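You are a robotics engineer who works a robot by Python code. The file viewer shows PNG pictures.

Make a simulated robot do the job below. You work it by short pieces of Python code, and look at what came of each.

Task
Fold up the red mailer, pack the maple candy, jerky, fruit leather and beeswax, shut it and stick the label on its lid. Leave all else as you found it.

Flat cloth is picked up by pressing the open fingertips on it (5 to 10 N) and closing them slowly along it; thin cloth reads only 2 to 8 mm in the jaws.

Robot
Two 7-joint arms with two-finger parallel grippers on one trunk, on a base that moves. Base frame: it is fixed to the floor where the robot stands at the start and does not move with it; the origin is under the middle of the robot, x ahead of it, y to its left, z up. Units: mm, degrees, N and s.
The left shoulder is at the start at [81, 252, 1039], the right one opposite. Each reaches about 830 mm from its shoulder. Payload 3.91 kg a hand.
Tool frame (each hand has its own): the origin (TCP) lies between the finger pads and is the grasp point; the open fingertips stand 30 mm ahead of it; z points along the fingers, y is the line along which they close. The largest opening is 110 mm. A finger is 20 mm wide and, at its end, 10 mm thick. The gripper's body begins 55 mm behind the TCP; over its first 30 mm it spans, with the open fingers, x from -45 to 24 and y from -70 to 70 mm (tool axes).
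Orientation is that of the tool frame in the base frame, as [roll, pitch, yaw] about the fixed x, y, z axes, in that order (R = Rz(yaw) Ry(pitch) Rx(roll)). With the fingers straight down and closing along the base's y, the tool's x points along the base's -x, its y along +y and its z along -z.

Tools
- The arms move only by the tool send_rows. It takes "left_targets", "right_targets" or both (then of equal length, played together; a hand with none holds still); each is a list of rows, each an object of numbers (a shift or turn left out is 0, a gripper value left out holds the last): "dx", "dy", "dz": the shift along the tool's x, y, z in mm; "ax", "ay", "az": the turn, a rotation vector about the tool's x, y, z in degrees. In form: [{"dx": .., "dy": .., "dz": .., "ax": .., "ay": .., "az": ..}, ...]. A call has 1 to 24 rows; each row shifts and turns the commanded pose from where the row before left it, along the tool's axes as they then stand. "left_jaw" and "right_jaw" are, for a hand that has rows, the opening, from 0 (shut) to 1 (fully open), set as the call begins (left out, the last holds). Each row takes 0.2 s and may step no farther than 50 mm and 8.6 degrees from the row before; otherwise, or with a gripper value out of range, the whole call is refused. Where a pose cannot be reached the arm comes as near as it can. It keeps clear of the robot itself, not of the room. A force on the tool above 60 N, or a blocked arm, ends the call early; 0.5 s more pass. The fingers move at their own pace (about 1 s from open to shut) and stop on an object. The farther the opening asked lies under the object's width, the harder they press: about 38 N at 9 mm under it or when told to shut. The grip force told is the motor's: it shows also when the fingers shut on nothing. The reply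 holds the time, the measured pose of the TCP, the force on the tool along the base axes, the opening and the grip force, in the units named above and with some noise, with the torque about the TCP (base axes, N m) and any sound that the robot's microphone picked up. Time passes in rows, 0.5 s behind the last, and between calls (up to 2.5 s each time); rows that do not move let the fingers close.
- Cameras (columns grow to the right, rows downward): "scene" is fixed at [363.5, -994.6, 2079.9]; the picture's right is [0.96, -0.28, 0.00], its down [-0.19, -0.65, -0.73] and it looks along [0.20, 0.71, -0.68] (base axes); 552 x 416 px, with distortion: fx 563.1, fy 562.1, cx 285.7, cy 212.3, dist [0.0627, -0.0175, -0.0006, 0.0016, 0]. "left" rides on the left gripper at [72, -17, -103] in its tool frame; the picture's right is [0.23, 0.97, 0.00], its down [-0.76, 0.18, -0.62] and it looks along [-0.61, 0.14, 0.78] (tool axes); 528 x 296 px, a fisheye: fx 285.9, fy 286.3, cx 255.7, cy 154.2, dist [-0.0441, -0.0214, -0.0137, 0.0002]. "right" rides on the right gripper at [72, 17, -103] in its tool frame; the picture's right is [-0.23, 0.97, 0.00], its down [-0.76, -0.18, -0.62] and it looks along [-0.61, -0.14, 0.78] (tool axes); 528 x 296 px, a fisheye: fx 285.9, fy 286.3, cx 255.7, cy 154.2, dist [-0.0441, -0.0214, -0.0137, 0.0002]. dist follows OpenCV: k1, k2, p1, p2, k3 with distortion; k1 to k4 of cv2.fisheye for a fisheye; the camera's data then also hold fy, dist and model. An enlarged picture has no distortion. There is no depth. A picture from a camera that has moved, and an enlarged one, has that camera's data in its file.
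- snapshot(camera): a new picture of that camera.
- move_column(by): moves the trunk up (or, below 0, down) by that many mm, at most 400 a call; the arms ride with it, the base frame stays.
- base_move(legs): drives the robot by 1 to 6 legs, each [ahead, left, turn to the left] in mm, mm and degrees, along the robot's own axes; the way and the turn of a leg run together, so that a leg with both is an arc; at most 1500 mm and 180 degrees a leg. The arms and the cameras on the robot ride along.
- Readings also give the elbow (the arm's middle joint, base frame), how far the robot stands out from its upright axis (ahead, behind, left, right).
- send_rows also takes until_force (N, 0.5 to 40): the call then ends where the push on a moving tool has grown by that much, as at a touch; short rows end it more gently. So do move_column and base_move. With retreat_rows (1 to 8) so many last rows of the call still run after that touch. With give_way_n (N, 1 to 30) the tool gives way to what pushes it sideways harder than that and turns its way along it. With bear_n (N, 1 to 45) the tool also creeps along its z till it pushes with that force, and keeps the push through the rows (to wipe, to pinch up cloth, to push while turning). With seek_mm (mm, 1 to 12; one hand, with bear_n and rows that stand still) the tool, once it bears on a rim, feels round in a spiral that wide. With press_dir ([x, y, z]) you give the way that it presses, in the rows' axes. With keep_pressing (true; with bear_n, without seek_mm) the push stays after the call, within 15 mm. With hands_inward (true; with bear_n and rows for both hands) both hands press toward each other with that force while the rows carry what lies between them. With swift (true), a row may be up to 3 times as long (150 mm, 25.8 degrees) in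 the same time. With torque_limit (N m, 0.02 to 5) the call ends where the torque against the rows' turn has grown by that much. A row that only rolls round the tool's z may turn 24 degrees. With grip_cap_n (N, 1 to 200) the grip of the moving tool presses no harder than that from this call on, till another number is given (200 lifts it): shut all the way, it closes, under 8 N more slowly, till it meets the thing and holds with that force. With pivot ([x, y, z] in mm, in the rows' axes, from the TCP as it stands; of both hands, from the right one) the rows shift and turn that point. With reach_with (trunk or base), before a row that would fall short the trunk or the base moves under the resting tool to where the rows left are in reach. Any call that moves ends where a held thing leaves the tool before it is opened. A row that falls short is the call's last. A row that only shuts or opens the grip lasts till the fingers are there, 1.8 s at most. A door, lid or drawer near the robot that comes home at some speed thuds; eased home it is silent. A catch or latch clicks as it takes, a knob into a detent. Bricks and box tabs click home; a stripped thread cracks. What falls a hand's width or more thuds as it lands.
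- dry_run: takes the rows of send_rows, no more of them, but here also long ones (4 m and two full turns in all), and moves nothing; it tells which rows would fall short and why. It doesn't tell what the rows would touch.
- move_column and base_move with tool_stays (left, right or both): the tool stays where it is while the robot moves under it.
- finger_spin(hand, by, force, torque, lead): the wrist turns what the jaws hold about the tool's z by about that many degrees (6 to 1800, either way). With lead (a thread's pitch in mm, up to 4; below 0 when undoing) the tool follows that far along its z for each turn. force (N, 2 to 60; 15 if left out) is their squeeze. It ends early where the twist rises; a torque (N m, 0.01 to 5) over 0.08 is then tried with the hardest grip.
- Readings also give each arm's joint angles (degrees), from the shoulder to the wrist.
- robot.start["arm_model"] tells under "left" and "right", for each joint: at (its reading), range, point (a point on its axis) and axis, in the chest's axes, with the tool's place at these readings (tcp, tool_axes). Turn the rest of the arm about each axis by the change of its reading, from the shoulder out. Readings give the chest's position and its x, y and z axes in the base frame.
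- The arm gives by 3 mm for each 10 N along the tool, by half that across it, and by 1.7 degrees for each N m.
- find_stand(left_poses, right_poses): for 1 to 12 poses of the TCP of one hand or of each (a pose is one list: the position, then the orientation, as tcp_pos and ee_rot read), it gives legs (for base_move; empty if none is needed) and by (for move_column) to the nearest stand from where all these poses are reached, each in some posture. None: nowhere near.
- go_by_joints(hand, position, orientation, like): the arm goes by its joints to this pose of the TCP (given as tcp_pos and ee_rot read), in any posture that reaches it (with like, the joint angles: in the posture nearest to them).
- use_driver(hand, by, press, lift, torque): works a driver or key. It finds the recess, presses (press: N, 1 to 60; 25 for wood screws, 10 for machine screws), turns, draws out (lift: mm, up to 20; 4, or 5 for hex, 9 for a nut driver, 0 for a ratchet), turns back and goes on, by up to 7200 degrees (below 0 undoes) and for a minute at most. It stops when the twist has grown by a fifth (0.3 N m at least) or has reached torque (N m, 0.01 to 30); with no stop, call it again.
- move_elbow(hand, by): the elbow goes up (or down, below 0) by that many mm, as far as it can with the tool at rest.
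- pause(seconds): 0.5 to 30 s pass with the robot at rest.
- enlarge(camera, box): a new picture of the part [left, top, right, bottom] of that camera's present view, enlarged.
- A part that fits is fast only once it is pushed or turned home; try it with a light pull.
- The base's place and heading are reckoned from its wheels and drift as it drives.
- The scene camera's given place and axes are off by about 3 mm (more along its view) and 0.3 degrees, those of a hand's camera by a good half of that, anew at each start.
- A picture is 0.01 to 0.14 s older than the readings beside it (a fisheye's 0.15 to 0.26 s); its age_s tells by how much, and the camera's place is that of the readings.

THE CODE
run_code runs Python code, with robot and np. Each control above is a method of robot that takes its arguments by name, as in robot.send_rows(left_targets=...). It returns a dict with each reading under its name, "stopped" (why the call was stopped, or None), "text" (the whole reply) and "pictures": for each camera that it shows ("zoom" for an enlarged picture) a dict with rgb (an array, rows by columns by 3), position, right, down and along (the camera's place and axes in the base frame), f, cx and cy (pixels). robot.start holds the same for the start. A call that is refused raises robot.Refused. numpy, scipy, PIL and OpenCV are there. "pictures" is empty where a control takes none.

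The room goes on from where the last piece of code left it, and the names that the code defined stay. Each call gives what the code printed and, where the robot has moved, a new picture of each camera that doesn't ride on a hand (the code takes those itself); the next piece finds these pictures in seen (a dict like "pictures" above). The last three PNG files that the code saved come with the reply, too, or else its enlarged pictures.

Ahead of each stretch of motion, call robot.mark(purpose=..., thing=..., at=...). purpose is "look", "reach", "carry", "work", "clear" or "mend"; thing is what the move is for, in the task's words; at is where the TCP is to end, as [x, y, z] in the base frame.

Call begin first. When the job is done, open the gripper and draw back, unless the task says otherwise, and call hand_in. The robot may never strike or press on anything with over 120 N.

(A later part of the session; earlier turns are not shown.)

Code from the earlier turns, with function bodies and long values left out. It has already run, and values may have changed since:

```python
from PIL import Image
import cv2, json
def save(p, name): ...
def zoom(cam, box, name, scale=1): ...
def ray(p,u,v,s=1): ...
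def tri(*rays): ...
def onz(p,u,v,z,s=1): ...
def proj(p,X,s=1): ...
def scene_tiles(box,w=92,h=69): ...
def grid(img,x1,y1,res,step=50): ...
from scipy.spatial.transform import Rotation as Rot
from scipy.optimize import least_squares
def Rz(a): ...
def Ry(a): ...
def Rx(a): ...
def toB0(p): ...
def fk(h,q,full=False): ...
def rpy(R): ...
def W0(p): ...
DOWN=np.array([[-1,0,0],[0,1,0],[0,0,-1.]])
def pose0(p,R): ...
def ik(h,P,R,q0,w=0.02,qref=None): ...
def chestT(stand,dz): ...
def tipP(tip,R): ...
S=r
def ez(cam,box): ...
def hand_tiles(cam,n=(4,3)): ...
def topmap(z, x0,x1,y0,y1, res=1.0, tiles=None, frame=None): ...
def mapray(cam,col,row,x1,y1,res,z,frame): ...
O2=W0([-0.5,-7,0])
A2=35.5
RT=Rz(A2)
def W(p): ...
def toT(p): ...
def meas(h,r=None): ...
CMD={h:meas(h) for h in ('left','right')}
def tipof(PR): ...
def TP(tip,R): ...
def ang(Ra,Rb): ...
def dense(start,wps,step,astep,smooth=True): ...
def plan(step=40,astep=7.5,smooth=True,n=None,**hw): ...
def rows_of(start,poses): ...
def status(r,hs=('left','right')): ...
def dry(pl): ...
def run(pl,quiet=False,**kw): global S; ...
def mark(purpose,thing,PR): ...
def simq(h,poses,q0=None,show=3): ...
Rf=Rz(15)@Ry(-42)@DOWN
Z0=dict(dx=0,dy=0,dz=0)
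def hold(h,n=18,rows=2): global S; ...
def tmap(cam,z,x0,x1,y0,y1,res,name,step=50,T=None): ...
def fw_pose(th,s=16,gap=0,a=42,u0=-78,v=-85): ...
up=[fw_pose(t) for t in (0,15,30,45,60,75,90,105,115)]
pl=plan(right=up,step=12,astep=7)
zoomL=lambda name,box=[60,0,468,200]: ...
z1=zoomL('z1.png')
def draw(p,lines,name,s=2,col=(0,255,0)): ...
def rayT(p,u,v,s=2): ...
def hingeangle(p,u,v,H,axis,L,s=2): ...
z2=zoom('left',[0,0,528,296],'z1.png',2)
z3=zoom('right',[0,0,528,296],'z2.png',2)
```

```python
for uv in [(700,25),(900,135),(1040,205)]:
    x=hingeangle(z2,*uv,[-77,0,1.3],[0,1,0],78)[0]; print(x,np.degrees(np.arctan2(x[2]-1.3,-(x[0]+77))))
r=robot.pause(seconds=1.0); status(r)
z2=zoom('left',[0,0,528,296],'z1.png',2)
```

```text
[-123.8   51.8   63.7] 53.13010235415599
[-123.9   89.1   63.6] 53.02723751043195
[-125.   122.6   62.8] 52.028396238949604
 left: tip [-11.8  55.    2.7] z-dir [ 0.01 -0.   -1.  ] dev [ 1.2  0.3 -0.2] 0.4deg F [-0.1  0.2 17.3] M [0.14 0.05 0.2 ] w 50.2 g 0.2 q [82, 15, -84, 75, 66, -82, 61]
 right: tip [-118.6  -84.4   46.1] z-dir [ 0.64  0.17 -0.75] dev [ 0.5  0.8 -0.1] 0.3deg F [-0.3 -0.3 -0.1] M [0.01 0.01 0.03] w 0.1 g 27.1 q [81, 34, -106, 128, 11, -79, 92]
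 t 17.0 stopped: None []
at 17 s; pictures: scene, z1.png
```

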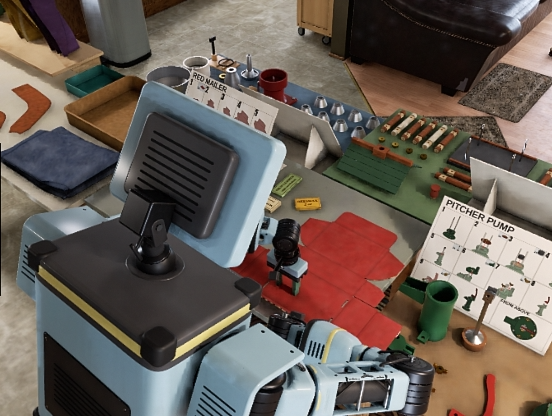

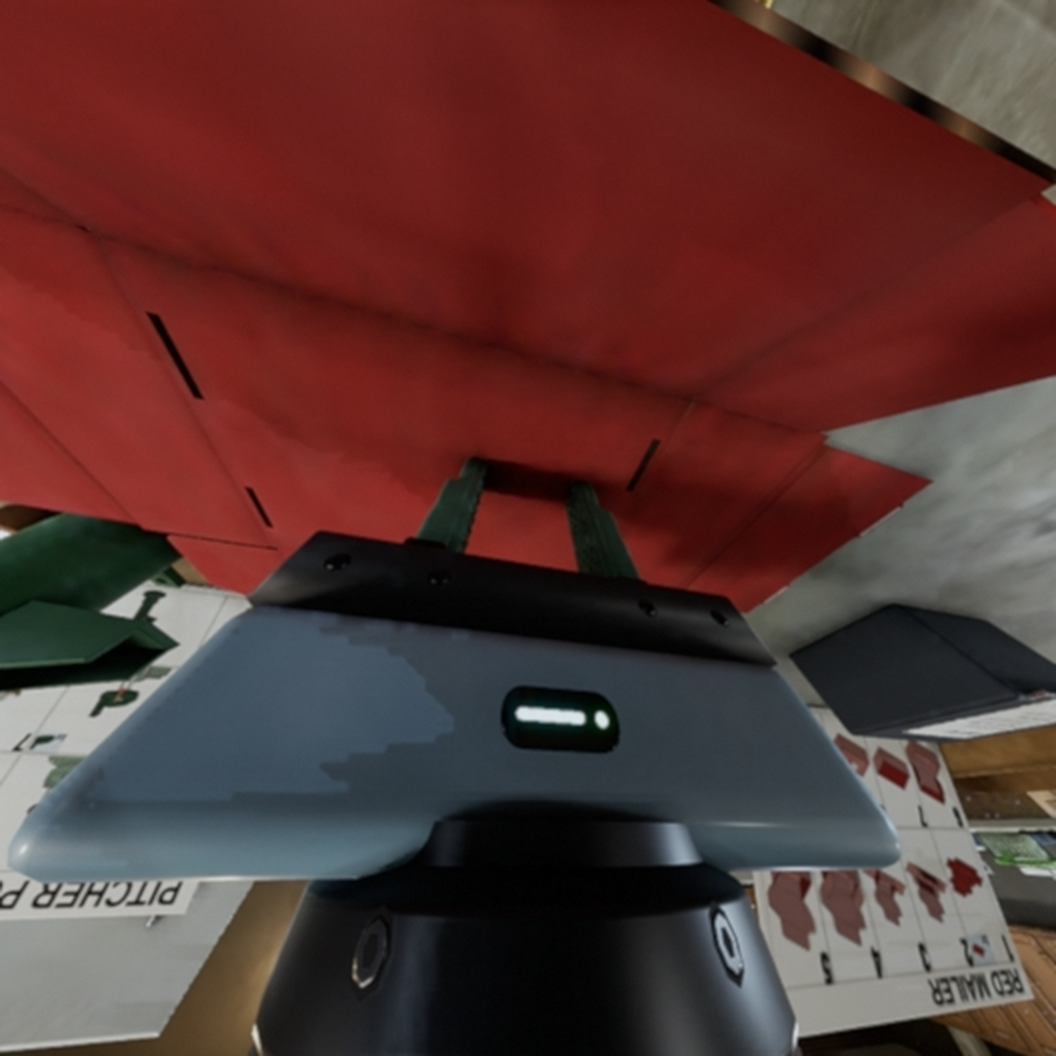

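```python
mark('reach','red mailer: hold the base further back',TP([14,55,3],DOWN))
CMD['left']=TP(tipof(meas('left')),DOWN)
pl=plan(left=[TP([-11,55,13],DOWN),TP([14,55,12],DOWN)],right=[fw_pose(42)],step=12)
run(pl,left_jaw=0.55)
z2=zoom('left',[0,0,528,296],'z1.png',2)
z3=zoom('right',[130,40,400,220],'z2.png',2)
```

```text
left: tip [11.8 55.5  3.2] z-dir [ 0.01  0.   -1.  ] dev [-2.3  0.5 -8.8] 0.3deg F [-0.5  1.8  2.3] M [ 0.01  0.   -0.04] w 60.7 g 0.2 q [82, 13, -83, 68, 67, -82, 56]
 right: tip [-132.8  -82.7   33.7] z-dir [ 0.64  0.17 -0.75] dev [2.3 2.4 1.2] 0.3deg F [-0.4 -0.1  0.1] M [-0.01 -0.02 -0.01] w 0.1 g 26.9 q [79, 34, -108, 128, 8, -80, 94]
 t 18.5 stopped: None ["left joints allow a turn about the tool's z of: [230.0, -120.0]", "right joints allow a turn about the tool's z of: [160.0, -310.0]"]
at 19 s; pictures: scene, z1.png, z2.png
```

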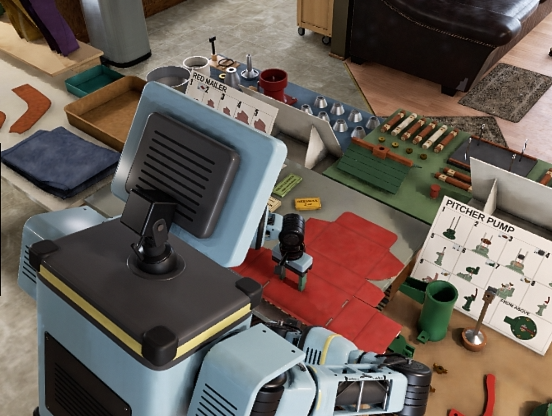

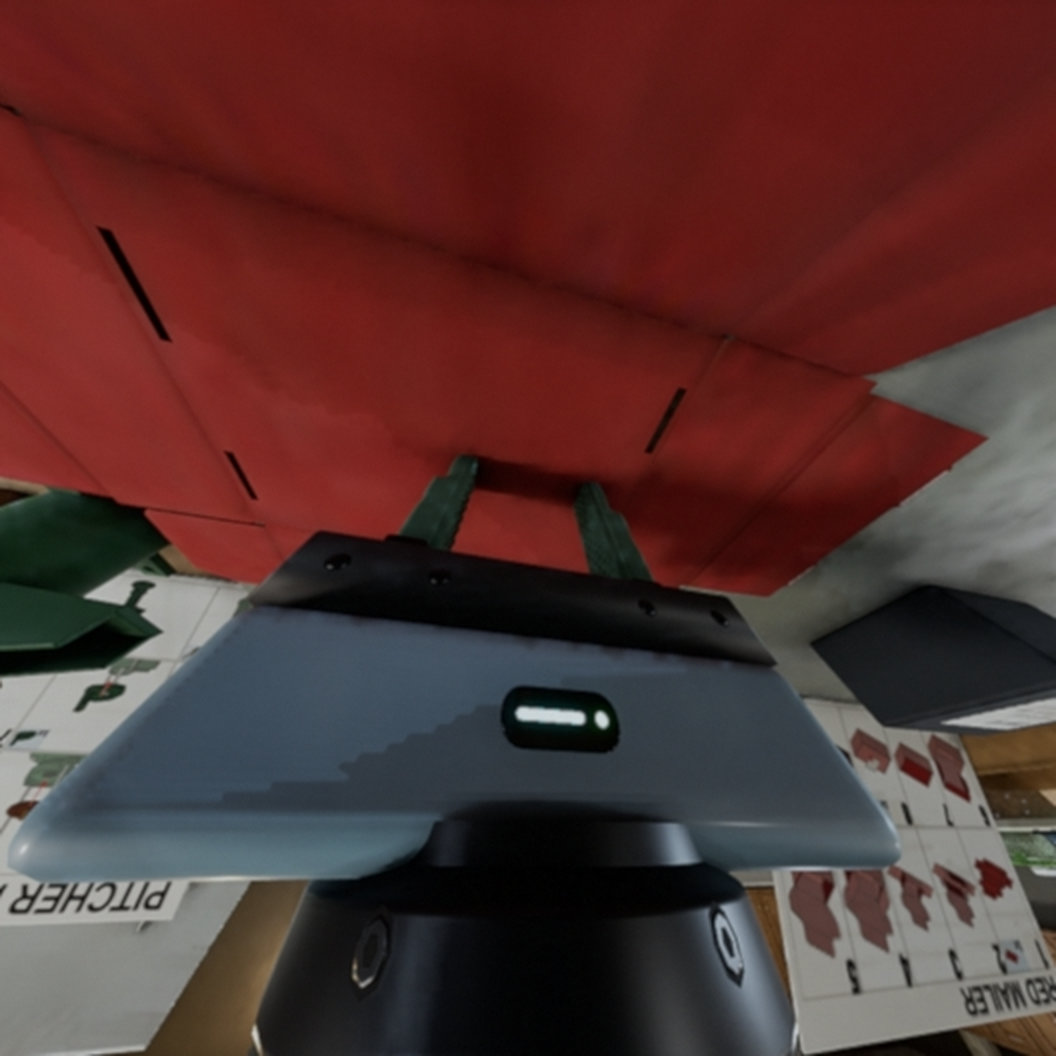

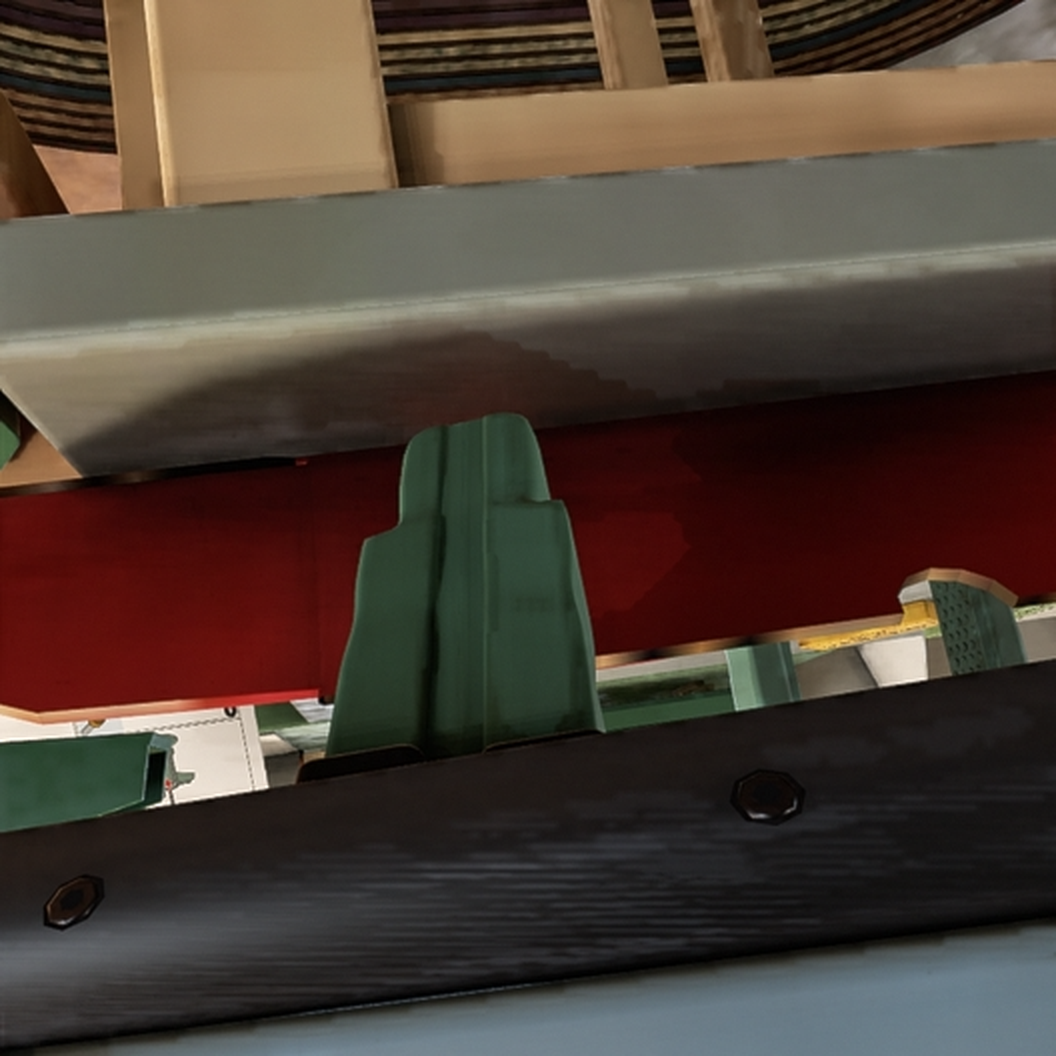

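```python
for uv in [(200,704),(322,697),(700,650),(1040,598)]:
    x=hingeangle(z3,*uv,[-77,0,1.3],[0,1,0],78)[0]; print(x,np.degrees(np.arctan2(x[2]-1.3,-(x[0]+77))))
mark('work','red mailer: hold the base down',TP([12,55,3],DOWN))
hold('left',20)
T=tmap('left',2.5,-180,120,-220,220,0.4,'m.png',20)
```

```text
[-126.4 -131.2   61.7] 50.720926010158244
[-124.7 -112.6   63. ] 52.29254739050367
[-123.7  -49.7   63.8] 53.23291446031381
[-124.6   12.    63.1] 52.39558131990117
 left: tip [12.1 55.1  3.1] z-dir [ 0.01  0.   -1.  ] dev [-2.1  0.1 -8.9] 0.3deg F [-2.6  3.8 18.4] M [ 0.05  0.16 -0.01] w 60.7 g 0.1 q [82, 12, -83, 67, 67, -82, 56]
 t 19.2 stopped: None ["left joints allow a turn about the tool's z of: [230.0, -120.0]"]
at 19 s; pictures: scene, m.png
```

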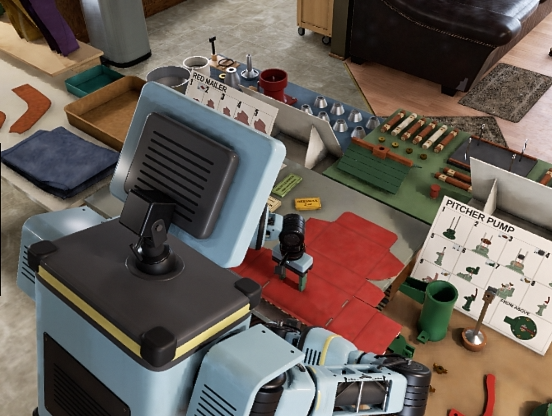

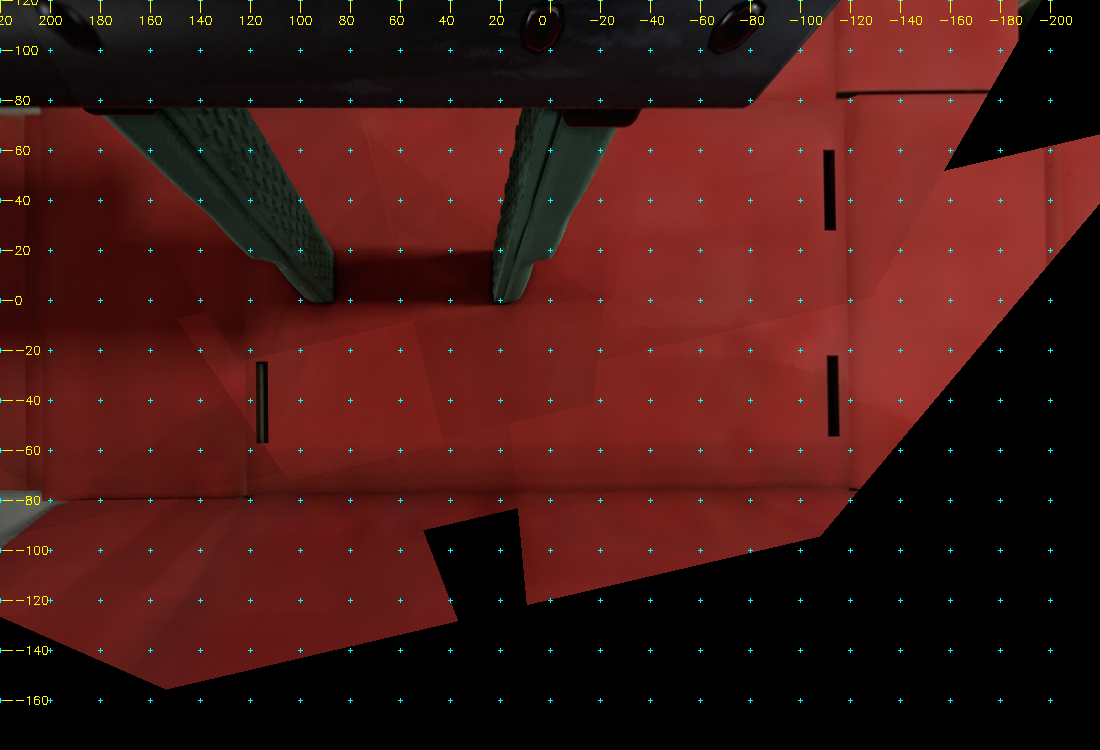

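```python
def fw2(th,r=58,a=42,u0=-76,v=-85):
    t=np.radians(th); ar=np.radians(a)
    H=np.array([u0,1.3]); w=np.array([-np.cos(t),np.sin(t)]); o=np.array([-np.sin(t),-np.cos(t)])
    n=np.array([np.cos(ar),np.sin(ar)]); k=n@o
    Cc=H+r*w+1.3*o; Tt=Cc+9*n*np.clip(k*6,-1,1)
    return TP([Tt[0],v,Tt[1]],Rf)
up=[fw2(t) for t in (60,80,100,120,135,152)]
mark('work','red mailer: front wall',up[-1])
pl=plan(right=up,step=14); pl['right']+= [pl['right'][-1]]*4
run(pl)
z1=zoom('left',[0,0,528,296],'z1.png',2)
```

```text
left: tip [13.1 54.   2.7] z-dir [ 0.01  0.   -1.  ] dev [-1.2 -1.  -9.3] 0.8deg F [ 3.5  1.6 19.2] M [0.12 0.04 0.21] w 60.7 g 0.0 q [82, 12, -83, 66, 67, -81, 56]
 right: tip [-23.6 -82.3  36.6] z-dir [ 0.64  0.17 -0.75] dev [-4.7  2.8  1.1] 0.5deg F [-8.  -1.4  3.3] M [-0.05  0.11 -0.07] w 0.1 g 26.6 q [85, 32, -104, 110, 20, -64, 85]
 t 21.9 stopped: None ["right joints allow a turn about the tool's z of: [170.0, -300.0]"]
at 22 s; pictures: scene, z1.png
```

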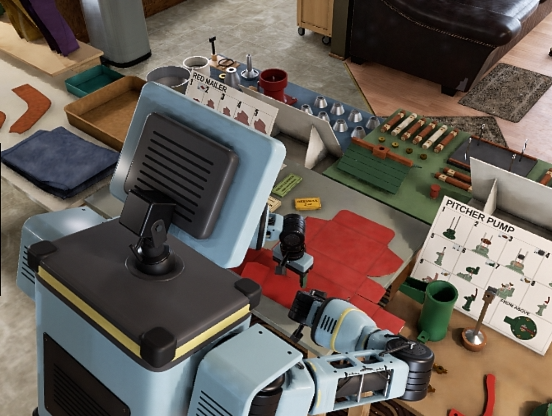

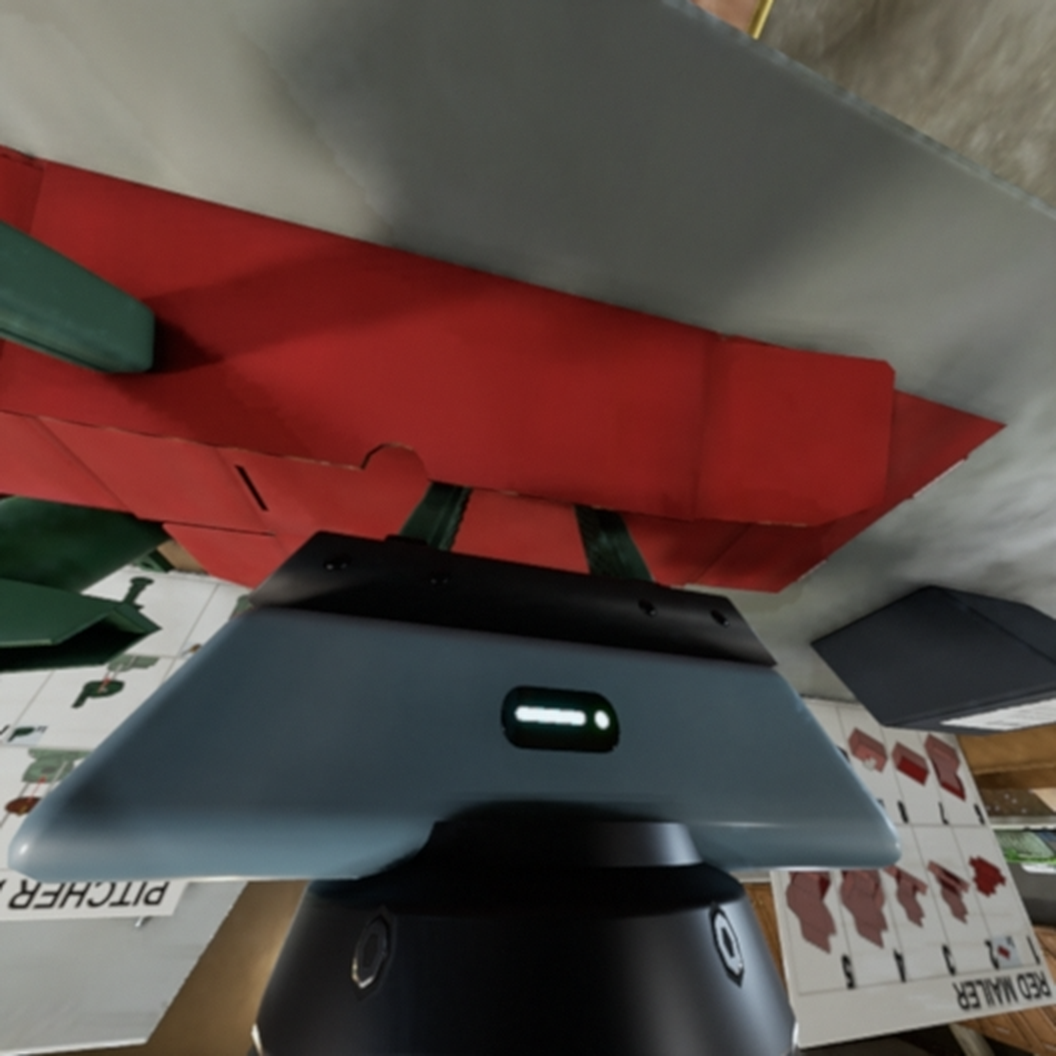

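```python
for uv in [(200,441),(560,503),(700,521)]:
    x=hingeangle(z1,*uv,[-75,0,1.3],[0,1,0],78)[0]; print(x,np.degrees(np.arctan2(x[2]-1.3,-(x[0]+75))))
mark('clear','red mailer: front wall',fw2(72,r=70))
pl=plan(right=[fw2(135,r=58),fw2(110,r=60),fw2(90,r=63),fw2(72,r=70)],step=18); pl['right']+= [pl['right'][-1]]
run(pl)
z1=zoom('left',[0,0,528,296],'z1.png',2)
z3=zoom('right',[130,40,400,220],'z2.png',2)
```

```text
[ -2.1 -69.4  50. ] 146.25555497103656
[-4.1 63.1 44.1] 148.8819996629312
[-11.5 127.1  46.6] 144.49647766121555
 left: tip [13.  54.   2.7] z-dir [ 0.01  0.   -1.  ] dev [-1.2 -1.  -9.3] 0.7deg F [ 0.7  3.1 21.4] M [0.16 0.1  0.19] w 60.7 g 0.0 q [82, 12, -83, 66, 67, -81, 56]
 right: tip [-105.3  -81.8   59.9] z-dir [ 0.64  0.17 -0.75] dev [ 0.3  3.3 -1.4] 0.3deg F [-0.4  0.4 -0.1] M [0.01 0.02 0.02] w 0.1 g 26.8 q [83, 34, -105, 127, 14, -78, 91]
 t 24.1 stopped: None ["right joints allow a turn about the tool's z of: [160.0, -310.0]"]
at 24 s; pictures: scene, z1.png, z2.png
```

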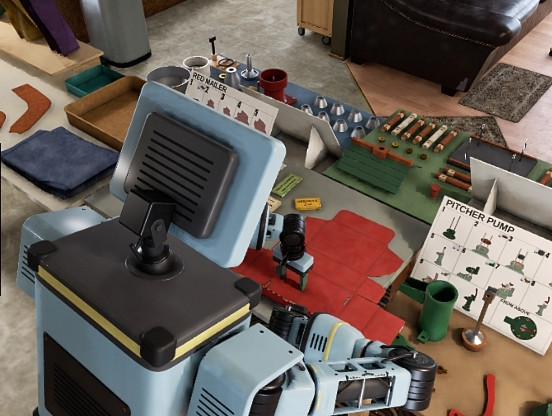

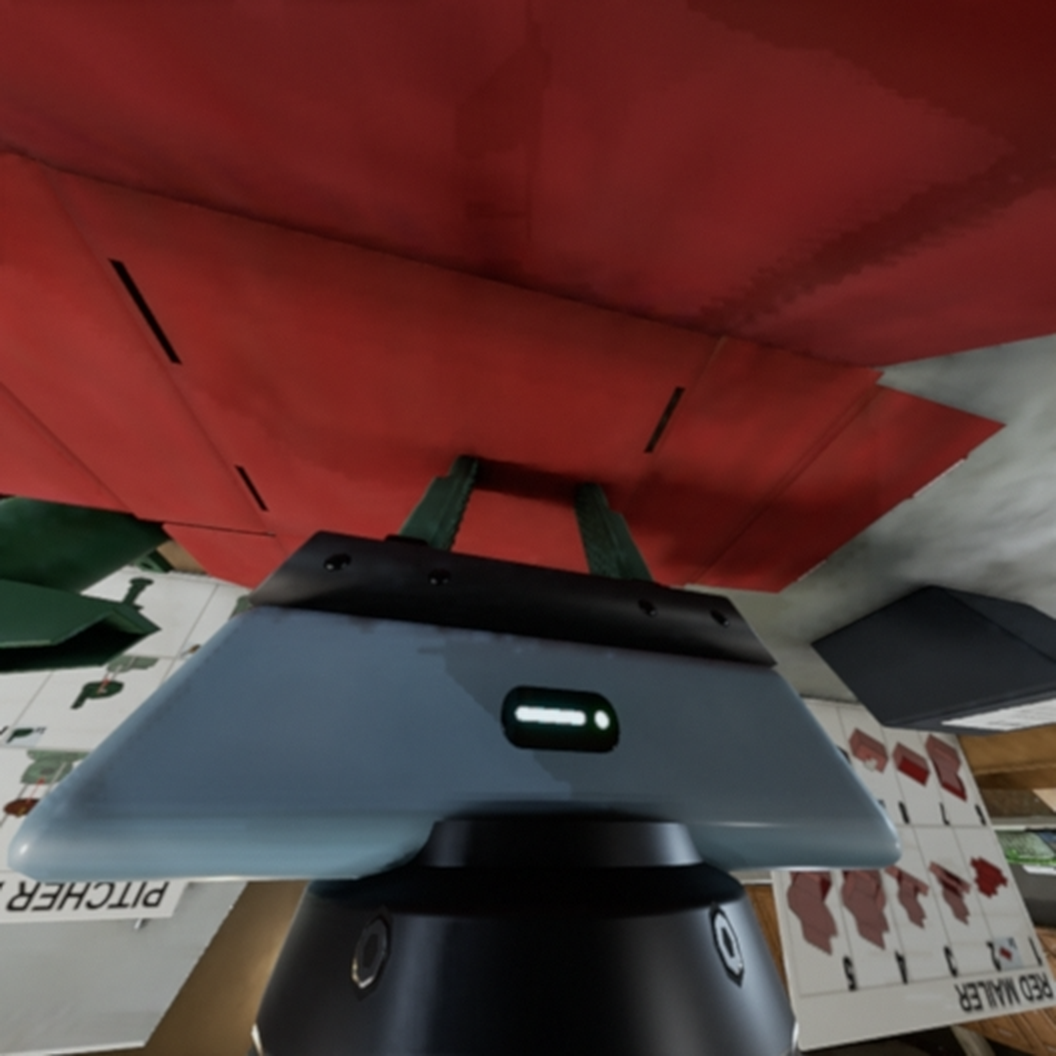

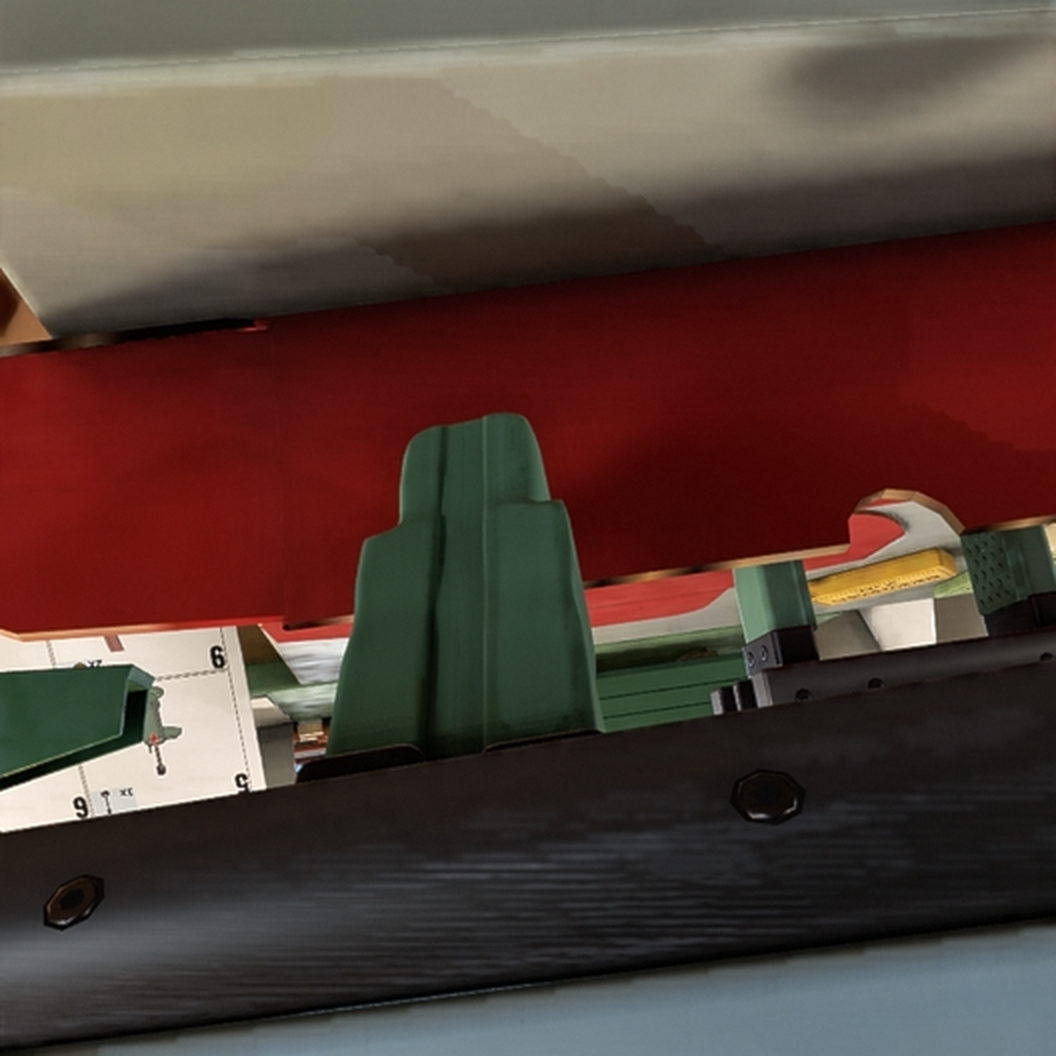

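```python
HU,HV,EV,WH=77.7,117.6,115.0,78.0
def Tm(R=np.eye(3),t=(0,0,0)):
    M=np.eye(4); M[:3,:3]=R; M[:3,3]=t; return M
def ap(M,P): P=np.atleast_2d(np.array(P,float)); return P@M[:3,:3].T+M[:3,3]
BX=dict(u=0,v=0,yaw=0,z=0,roll=0,pitch=0,fw=52,bw=0,lid=0,tuck=0,efL=0,efR=0,ebL=0,ebR=0,dL=0,dR=0,oL=0,oR=0,sL=0,sR=0,iL=0,iR=0)
def frames(b):
    F={}; B=Tm(Rz(b['yaw'])@Ry(b['pitch'])@Rx(b['roll']),(b['u'],b['v'],1.25+b['z'])); F['base']=B
    F['fw']=B@Tm(Ry(b['fw']),(-HU,0,0)); F['bw']=B@Tm(Ry(-b['bw']),(HU,0,0))
    F['lid']=F['bw']@Tm(Ry(-b['lid']),(WH,0,0)); F['tuck']=F['lid']@Tm(Ry(-b['tuck']),(148,0,0))
    for s_,n in ((1,'L'),(-1,'R')):
        F['ef'+n]=F['fw']@Tm(Rx(s_*b['ef'+n]),(0,s_*EV,0)); F['eb'+n]=F['bw']@Tm(Rx(s_*b['eb'+n]),(0,s_*EV,0))
        F['d'+n]=F['lid']@Tm(Rx(s_*b['d'+n]),(0,s_*107.2,0))
        F['o'+n]=B@Tm(Rx(s_*b['o'+n]),(0,s_*HV,0)); F['s'+n]=F['o'+n]@Tm(Rx(s_*b['s'+n]),(0,s_*79.2,0)); F['i'+n]=F['s'+n]@Tm(Rx(s_*b['i'+n]),(0,s_*6.3,0))
    return F
def rect(x0,x1,y0,y1,z=0): return [[x0,y0,z],[x1,y0,z],[x1,y1,z],[x0,y1,z],[x0,y0,z]]
OUT={'base':[rect(-HU,HU,-HV,HV)]+[rect(a_*24,a_*56,s_*109.3,s_*113.8,1.25) for a_ in(1,-1) for s_ in (1,-1)],'fw':[rect(0,-WH,-EV,EV)],'bw':[rect(0,WH,-EV,EV)],'lid':[rect(0,148,-107.2,107.2)],
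 'tuck':[[[0,102.5,0],[58,102.5,0],[69,97,0],[74,85,0],[74,-85,0],[69,-97,0],[58,-102.5,0],[0,-102.5,0]]]}
for s_,n in ((1,'L'),(-1,'R')):
    e=np.array([[2.5,0,0],[2.5,69,0],[6,72,0],[59,72,0],[72.5,47,0],[75.5,0,0]])*[1,s_,1]
    OUT['eb'+n]=[e]; OUT['ef'+n]=[e*[-1,1,1]]
    OUT['d'+n]=[np.array([[2,0,0],[5,13,0],[12,28,0],[28,46,0],[45,60,0],[63,70,0],[117,70,0],[141,0,0]])*[1,s_,1]]
    OUT['o'+n]=[rect(-HU,HU,0,s_*79.2)]; OUT['s'+n]=[rect(-73.5,73.5,0,s_*6.3)]
    OUT['i'+n]=[np.array([[-73.5,0,0],[-71,77,0],[71,77,0],[73.5,0,0]])*[1,s_,1]]+[rect(a_*27,a_*53,s_*77,s_*80) for a_ in (1,-1)]
def wire(b=None,only=None):
    F=frames(b or BX); return [ap(F[k],o) for k in OUT if (only is None or k in only) for o in OUT[k]]
def fit(obs,free,b=None,s=2):
    # obs: (pic, part, localpoint, (u,v)) or (pic, part, (p0,p1), (u,v)) for a point on an edge
    b=dict(b or BX)
    def f(x):
        b.update(dict(zip(free,x))); F=frames(b); e=[]
        for p,k,lp,uv in obs:
            o,d=rayT(p,*uv,s); Q=ap(F[k],lp)
            if len(Q)==1: w=Q[0]-o; e+=list(np.cross(w,d))
            else:
                n=np.cross(Q[1]-Q[0],d); e.append((Q[0]-o)@n/np.linalg.norm(n))
        return np.array(e)
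    r=least_squares(f,[b[k] for k in free]); f(r.x)
    print({k:round(float(b[k]),1) for k in free},'rms',np.sqrt(np.mean(r.fun**2)).round(2)); return b
def slot(a_,s_,end): return [a_*end,s_*111.55,1.25]
top=([-WH,-100,0],[-WH,100,0])
obs=[(z1,'base',slot(-1,1,56),(679,388)),(z1,'base',slot(-1,1,24),(650,452)),(z1,'base',slot(-1,-1,56),(114,260)),(z1,'base',slot(-1,-1,24),(175,361)),(z1,'base',slot(1,-1,24),(240,466)),(z1,'base',slot(1,-1,56),(264,510)),
(z3,'fw',top,(700,570)),(z3,'fw',top,(1040,524)),(z3,'fw',[-WH,-EV,0],(284,626))]
BX['fw']=70
BX=fit(obs,['u','v','yaw','z','fw']); BX['z']=0
draw(z1,wire(),'z1.png'); draw(z3,wire(),'z2.png')
```

```text
{'u': 6.9, 'v': 0.8, 'yaw': 3.1, 'z': 4.1, 'fw': 69.5} rms 0.6
at 24 s; pictures: z1.png, z2.png
```

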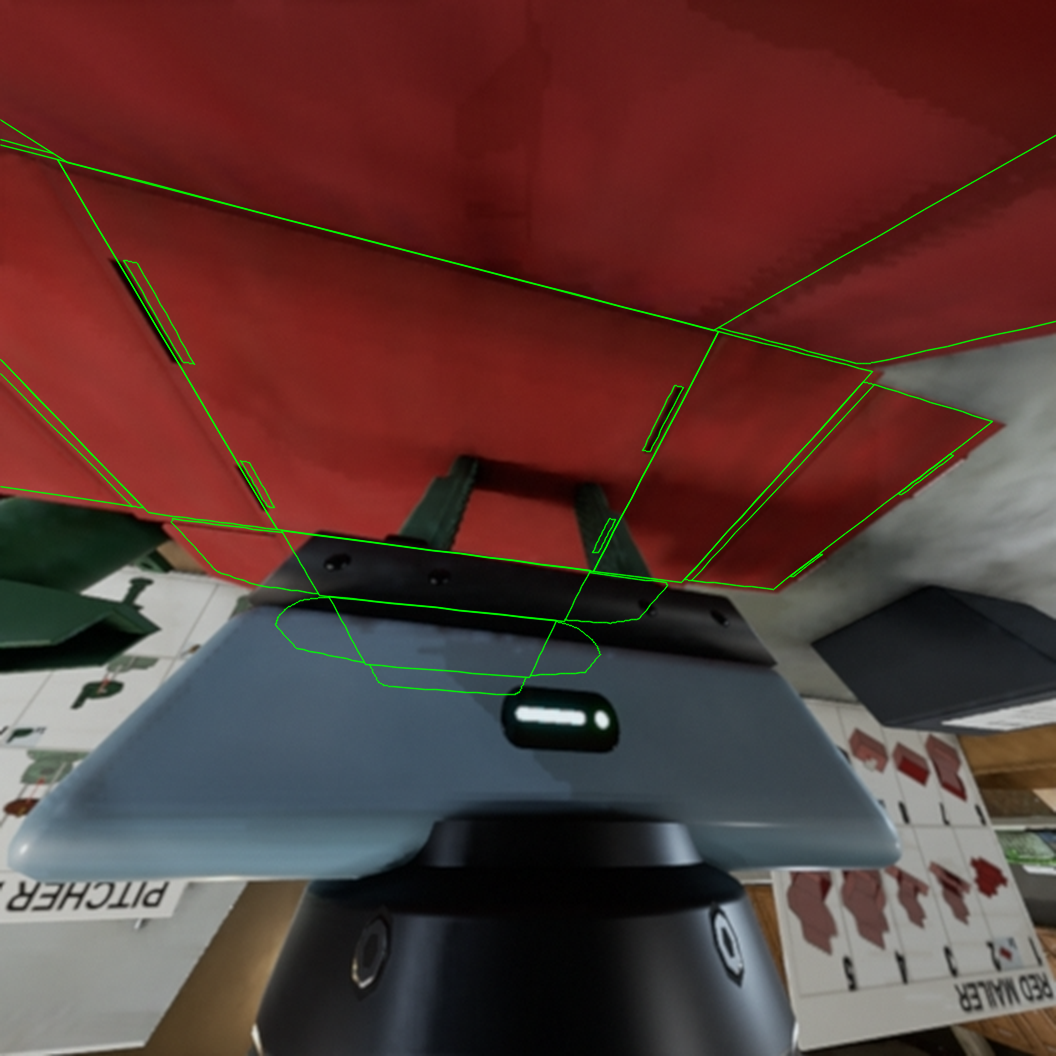

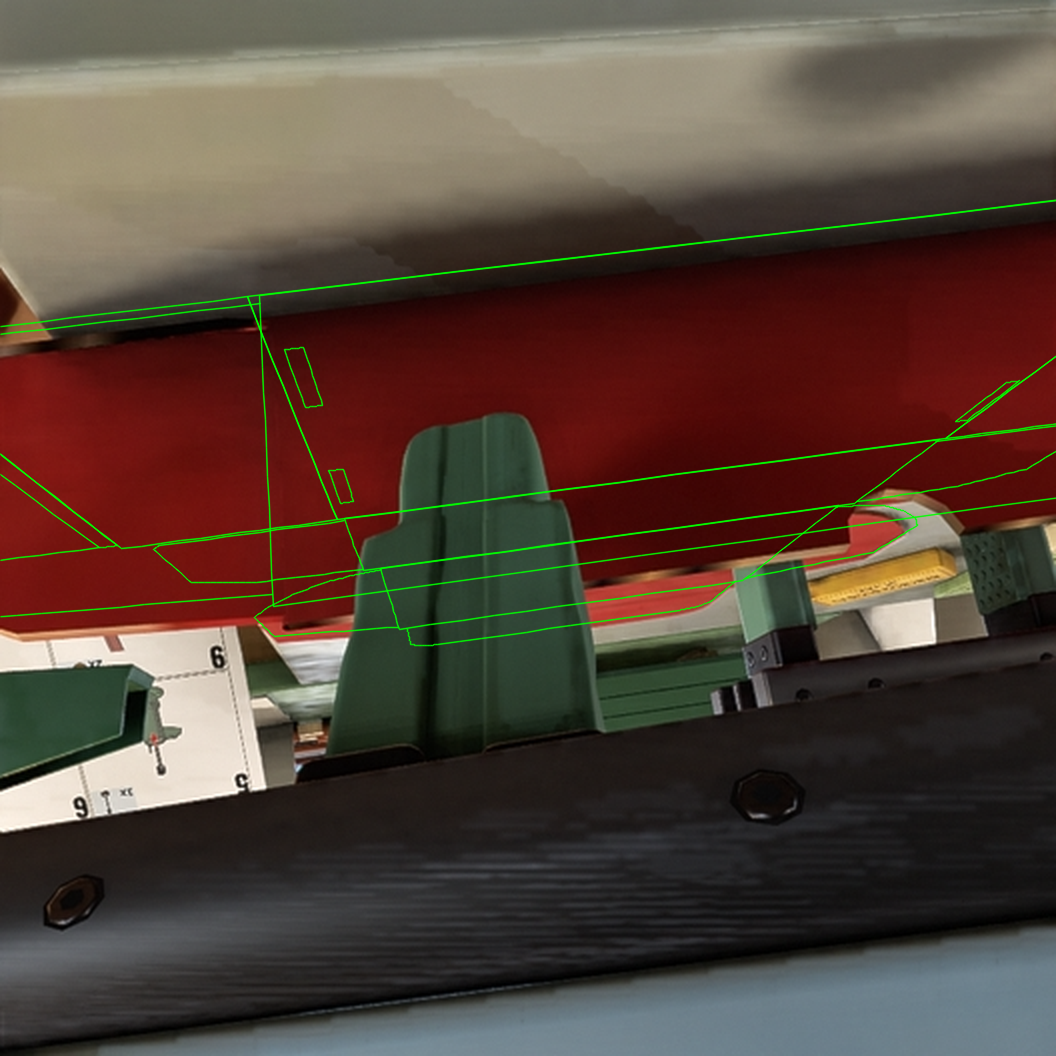

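```python
def toolray(p,h,uv,s=2):
    P,R=meas(h); o,d=rayT(p,*uv,s); return R.T@(o-P),R.T@d
for name,uv in [('tip',(468,418)),('tipL',(412,432)),('tipR',(525,416)),('stepL',(365,538)),('stepR',(565,501)),('baseL',(328,752)),('baseR',(605,733))]:
    o,d=toolray(z3,'right',uv); print(name,o.round(1),[(o+d*(x-o[0])/d[0]).round(1) for x in (8,10,12)])
zf=zoom('left',[130,50,390,200],'z1.png',2)
for name,uv in [('L',(478,459)),('R',(577,486))]:
    o,d=toolray(z1,'left',uv); print(name,o.round(1),[(o+d*(x-o[0])/d[0]).round(1) for x in (8,10,12)])
```

```text
tip [  72.4   15.5 -103.8] [array([ 8. , -2. , 33.6]), array([10. , -1.5, 29.3]), array([12. , -0.9, 25.1])]
tipL [  72.4   15.5 -103.8] [array([  8. , -11.2,  32.9]), array([ 10. , -10.3,  28.6]), array([12. , -9.5, 24.4])]
tipR [  72.4   15.5 -103.8] [array([ 8. ,  7. , 30.1]), array([10. ,  7.3, 25.9]), array([12. ,  7.6, 21.7])]
stepL [  72.4   15.5 -103.8] [array([  8. , -16. ,   3.8]), array([ 10. , -15. ,   0.4]), array([ 12. , -14. ,  -2.9])]
stepR [  72.4   15.5 -103.8] [array([ 8. , 11.4,  3.1]), array([10. , 11.6, -0.2]), array([12. , 11.7, -3.5])]
baseL [  72.4   15.5 -103.8] [array([  8. , -15.8, -36.3]), array([ 10. , -14.8, -38.4]), array([ 12. , -13.8, -40.5])]
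baseR [  72.4   15.5 -103.8] [array([  8. ,  12.4, -39.9]), array([ 10. ,  12.5, -41.9]), array([ 12. ,  12.6, -43.9])]
L [  71.1  -17.8 -103.7] [array([  8. , -33.4,  33.3]), array([ 10. , -32.9,  29. ]), array([ 12. , -32.4,  24.6])]
R [  71.1  -17.8 -103.7] [array([ 8. , 26.4, 26. ]), array([10. , 25. , 21.8]), array([12. , 23.6, 17.7])]
at 24 s; pictures: z1.png
```

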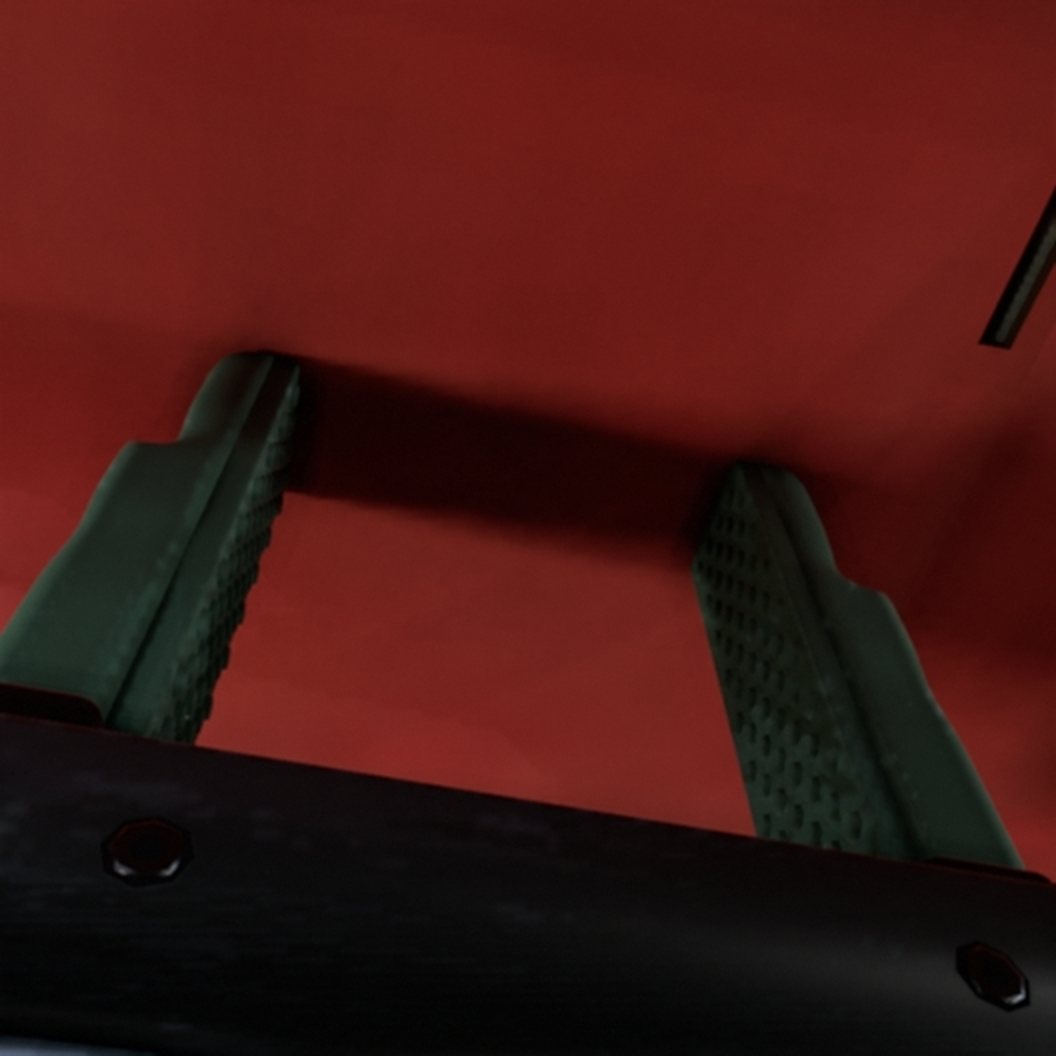

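```python
def fixcam(p,h):
    if 'fixed' not in p:
        zt=Rot.from_euler('xyz',S[h+'_ee_rot'],degrees=True).as_matrix()[:,2]
        p['position']=np.array(p['position'])+3.5*zt; p['fixed']=1
    return p
def ez(cam,box):
    p=robot.enlarge(camera=cam,box=[int(x) for x in box])['pictures']['zoom']
    return fixcam(p,cam) if cam!='scene' else p
def look(cam,name,box=None,w=None):
    box=box or ([0,0,528,296] if cam!='scene' else [215,190,395,325])
    p=ez(cam,box); draw(p,[] if w is None else w,name); return p
fixcam(z1,'left'); fixcam(z3,'right')
BX=fit(obs,['u','v','yaw','fw'])
def BP(tip,R,b=None):
    b=b or BX; Q=Rz(b['yaw']); return TP(Q@np.array(tip,float)+[b['u'],b['v'],0],Q@R)
Re=Rx(15)@Ry(-8)@DOWN
def earpath(s_,R,z=12):
    pts=[(-116,166),(-92,169),(-66,165),(-45,150),(-33,127),(-32,102),(-41,79),(-55,63)]
    return [BP([u,s_*v,z],R) for u,v in pts]
sw=earpath(-1,Re)
pl=plan(right=[BP([-126,-130,55],Rx(8)@Rz(8)@Ry(-25)@DOWN),BP([-122,-162,25],Re)]+sw,step=20); dry(pl)
back=[BP([-40,-80,25],Re),BP([-32,-105,60],Re),BP([-25,-125,105],Re)]
_=simq('right',pl['right'],show=5)
```

```text
{'u': 7.1, 'v': 0.7, 'yaw': 3.1, 'fw': 72.2} rms 0.68
dry 15 every row is in reach
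0 right [-108. -104.   59.] [  85.   39. -104.  128.   21.  -73.   89.] e0.0 m16 elbow [-244. -445.  305.]
5 right [-102. -171.   13.] [  87.   48. -100.  111.   67.  -55.   65.] e0.0 m33 elbow [-268. -484.  329.]
10 right [ -20. -135.   12.] [ 89.  35. -98.  91.  76. -56.  56.] e0.0 m49 elbow [-224. -426.  322.]
14 right [-44. -65.  12.] [ 88.  28. -98.  94.  70. -58.  67.] e0.0 m49 elbow [-205. -386.  314.]
at 24 s; pictures: scene
```

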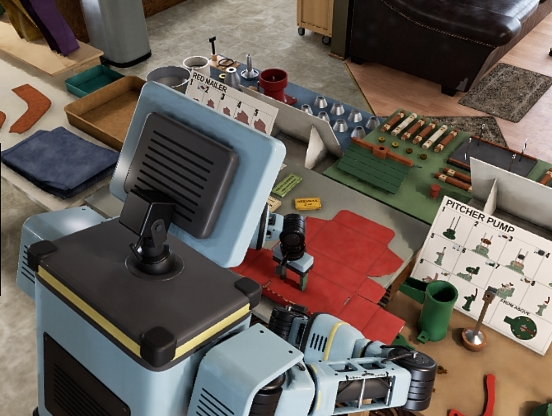

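```python
mark('work','red mailer: front right ear',sw[-1])
pl=plan(right=[BP([-126,-130,55],Rx(8)@Rz(8)@Ry(-25)@DOWN),BP([-122,-162,25],Re)]+sw,step=17)
run(pl)
a=look('left','z1.png'); b=look('right','z2.png')
```

```text
left: tip [13.  54.1  2.7] z-dir [ 0.01  0.   -1.  ] dev [-1.2 -1.  -9.3] 0.6deg F [ 1.4  1.7 19.7] M [0.15 0.11 0.21] w 60.7 g 0.0 q [82, 12, -83, 66, 67, -81, 56]
 right: tip [-45.4 -62.6   9.4] z-dir [ 0.12  0.26 -0.96] dev [-0.9  2.7 -2.6] 0.3deg F [ 0.9 -0.3  0.8] M [-0.02 -0.01 -0.01] w 0.1 g 27.6 q [89, 27, -100, 93, 71, -57, 68]
 t 28.2 stopped: None ["right joints allow a turn about the tool's z of: [110.0, -240.0]"]
at 28 s; pictures: scene, z1.png, z2.png
```

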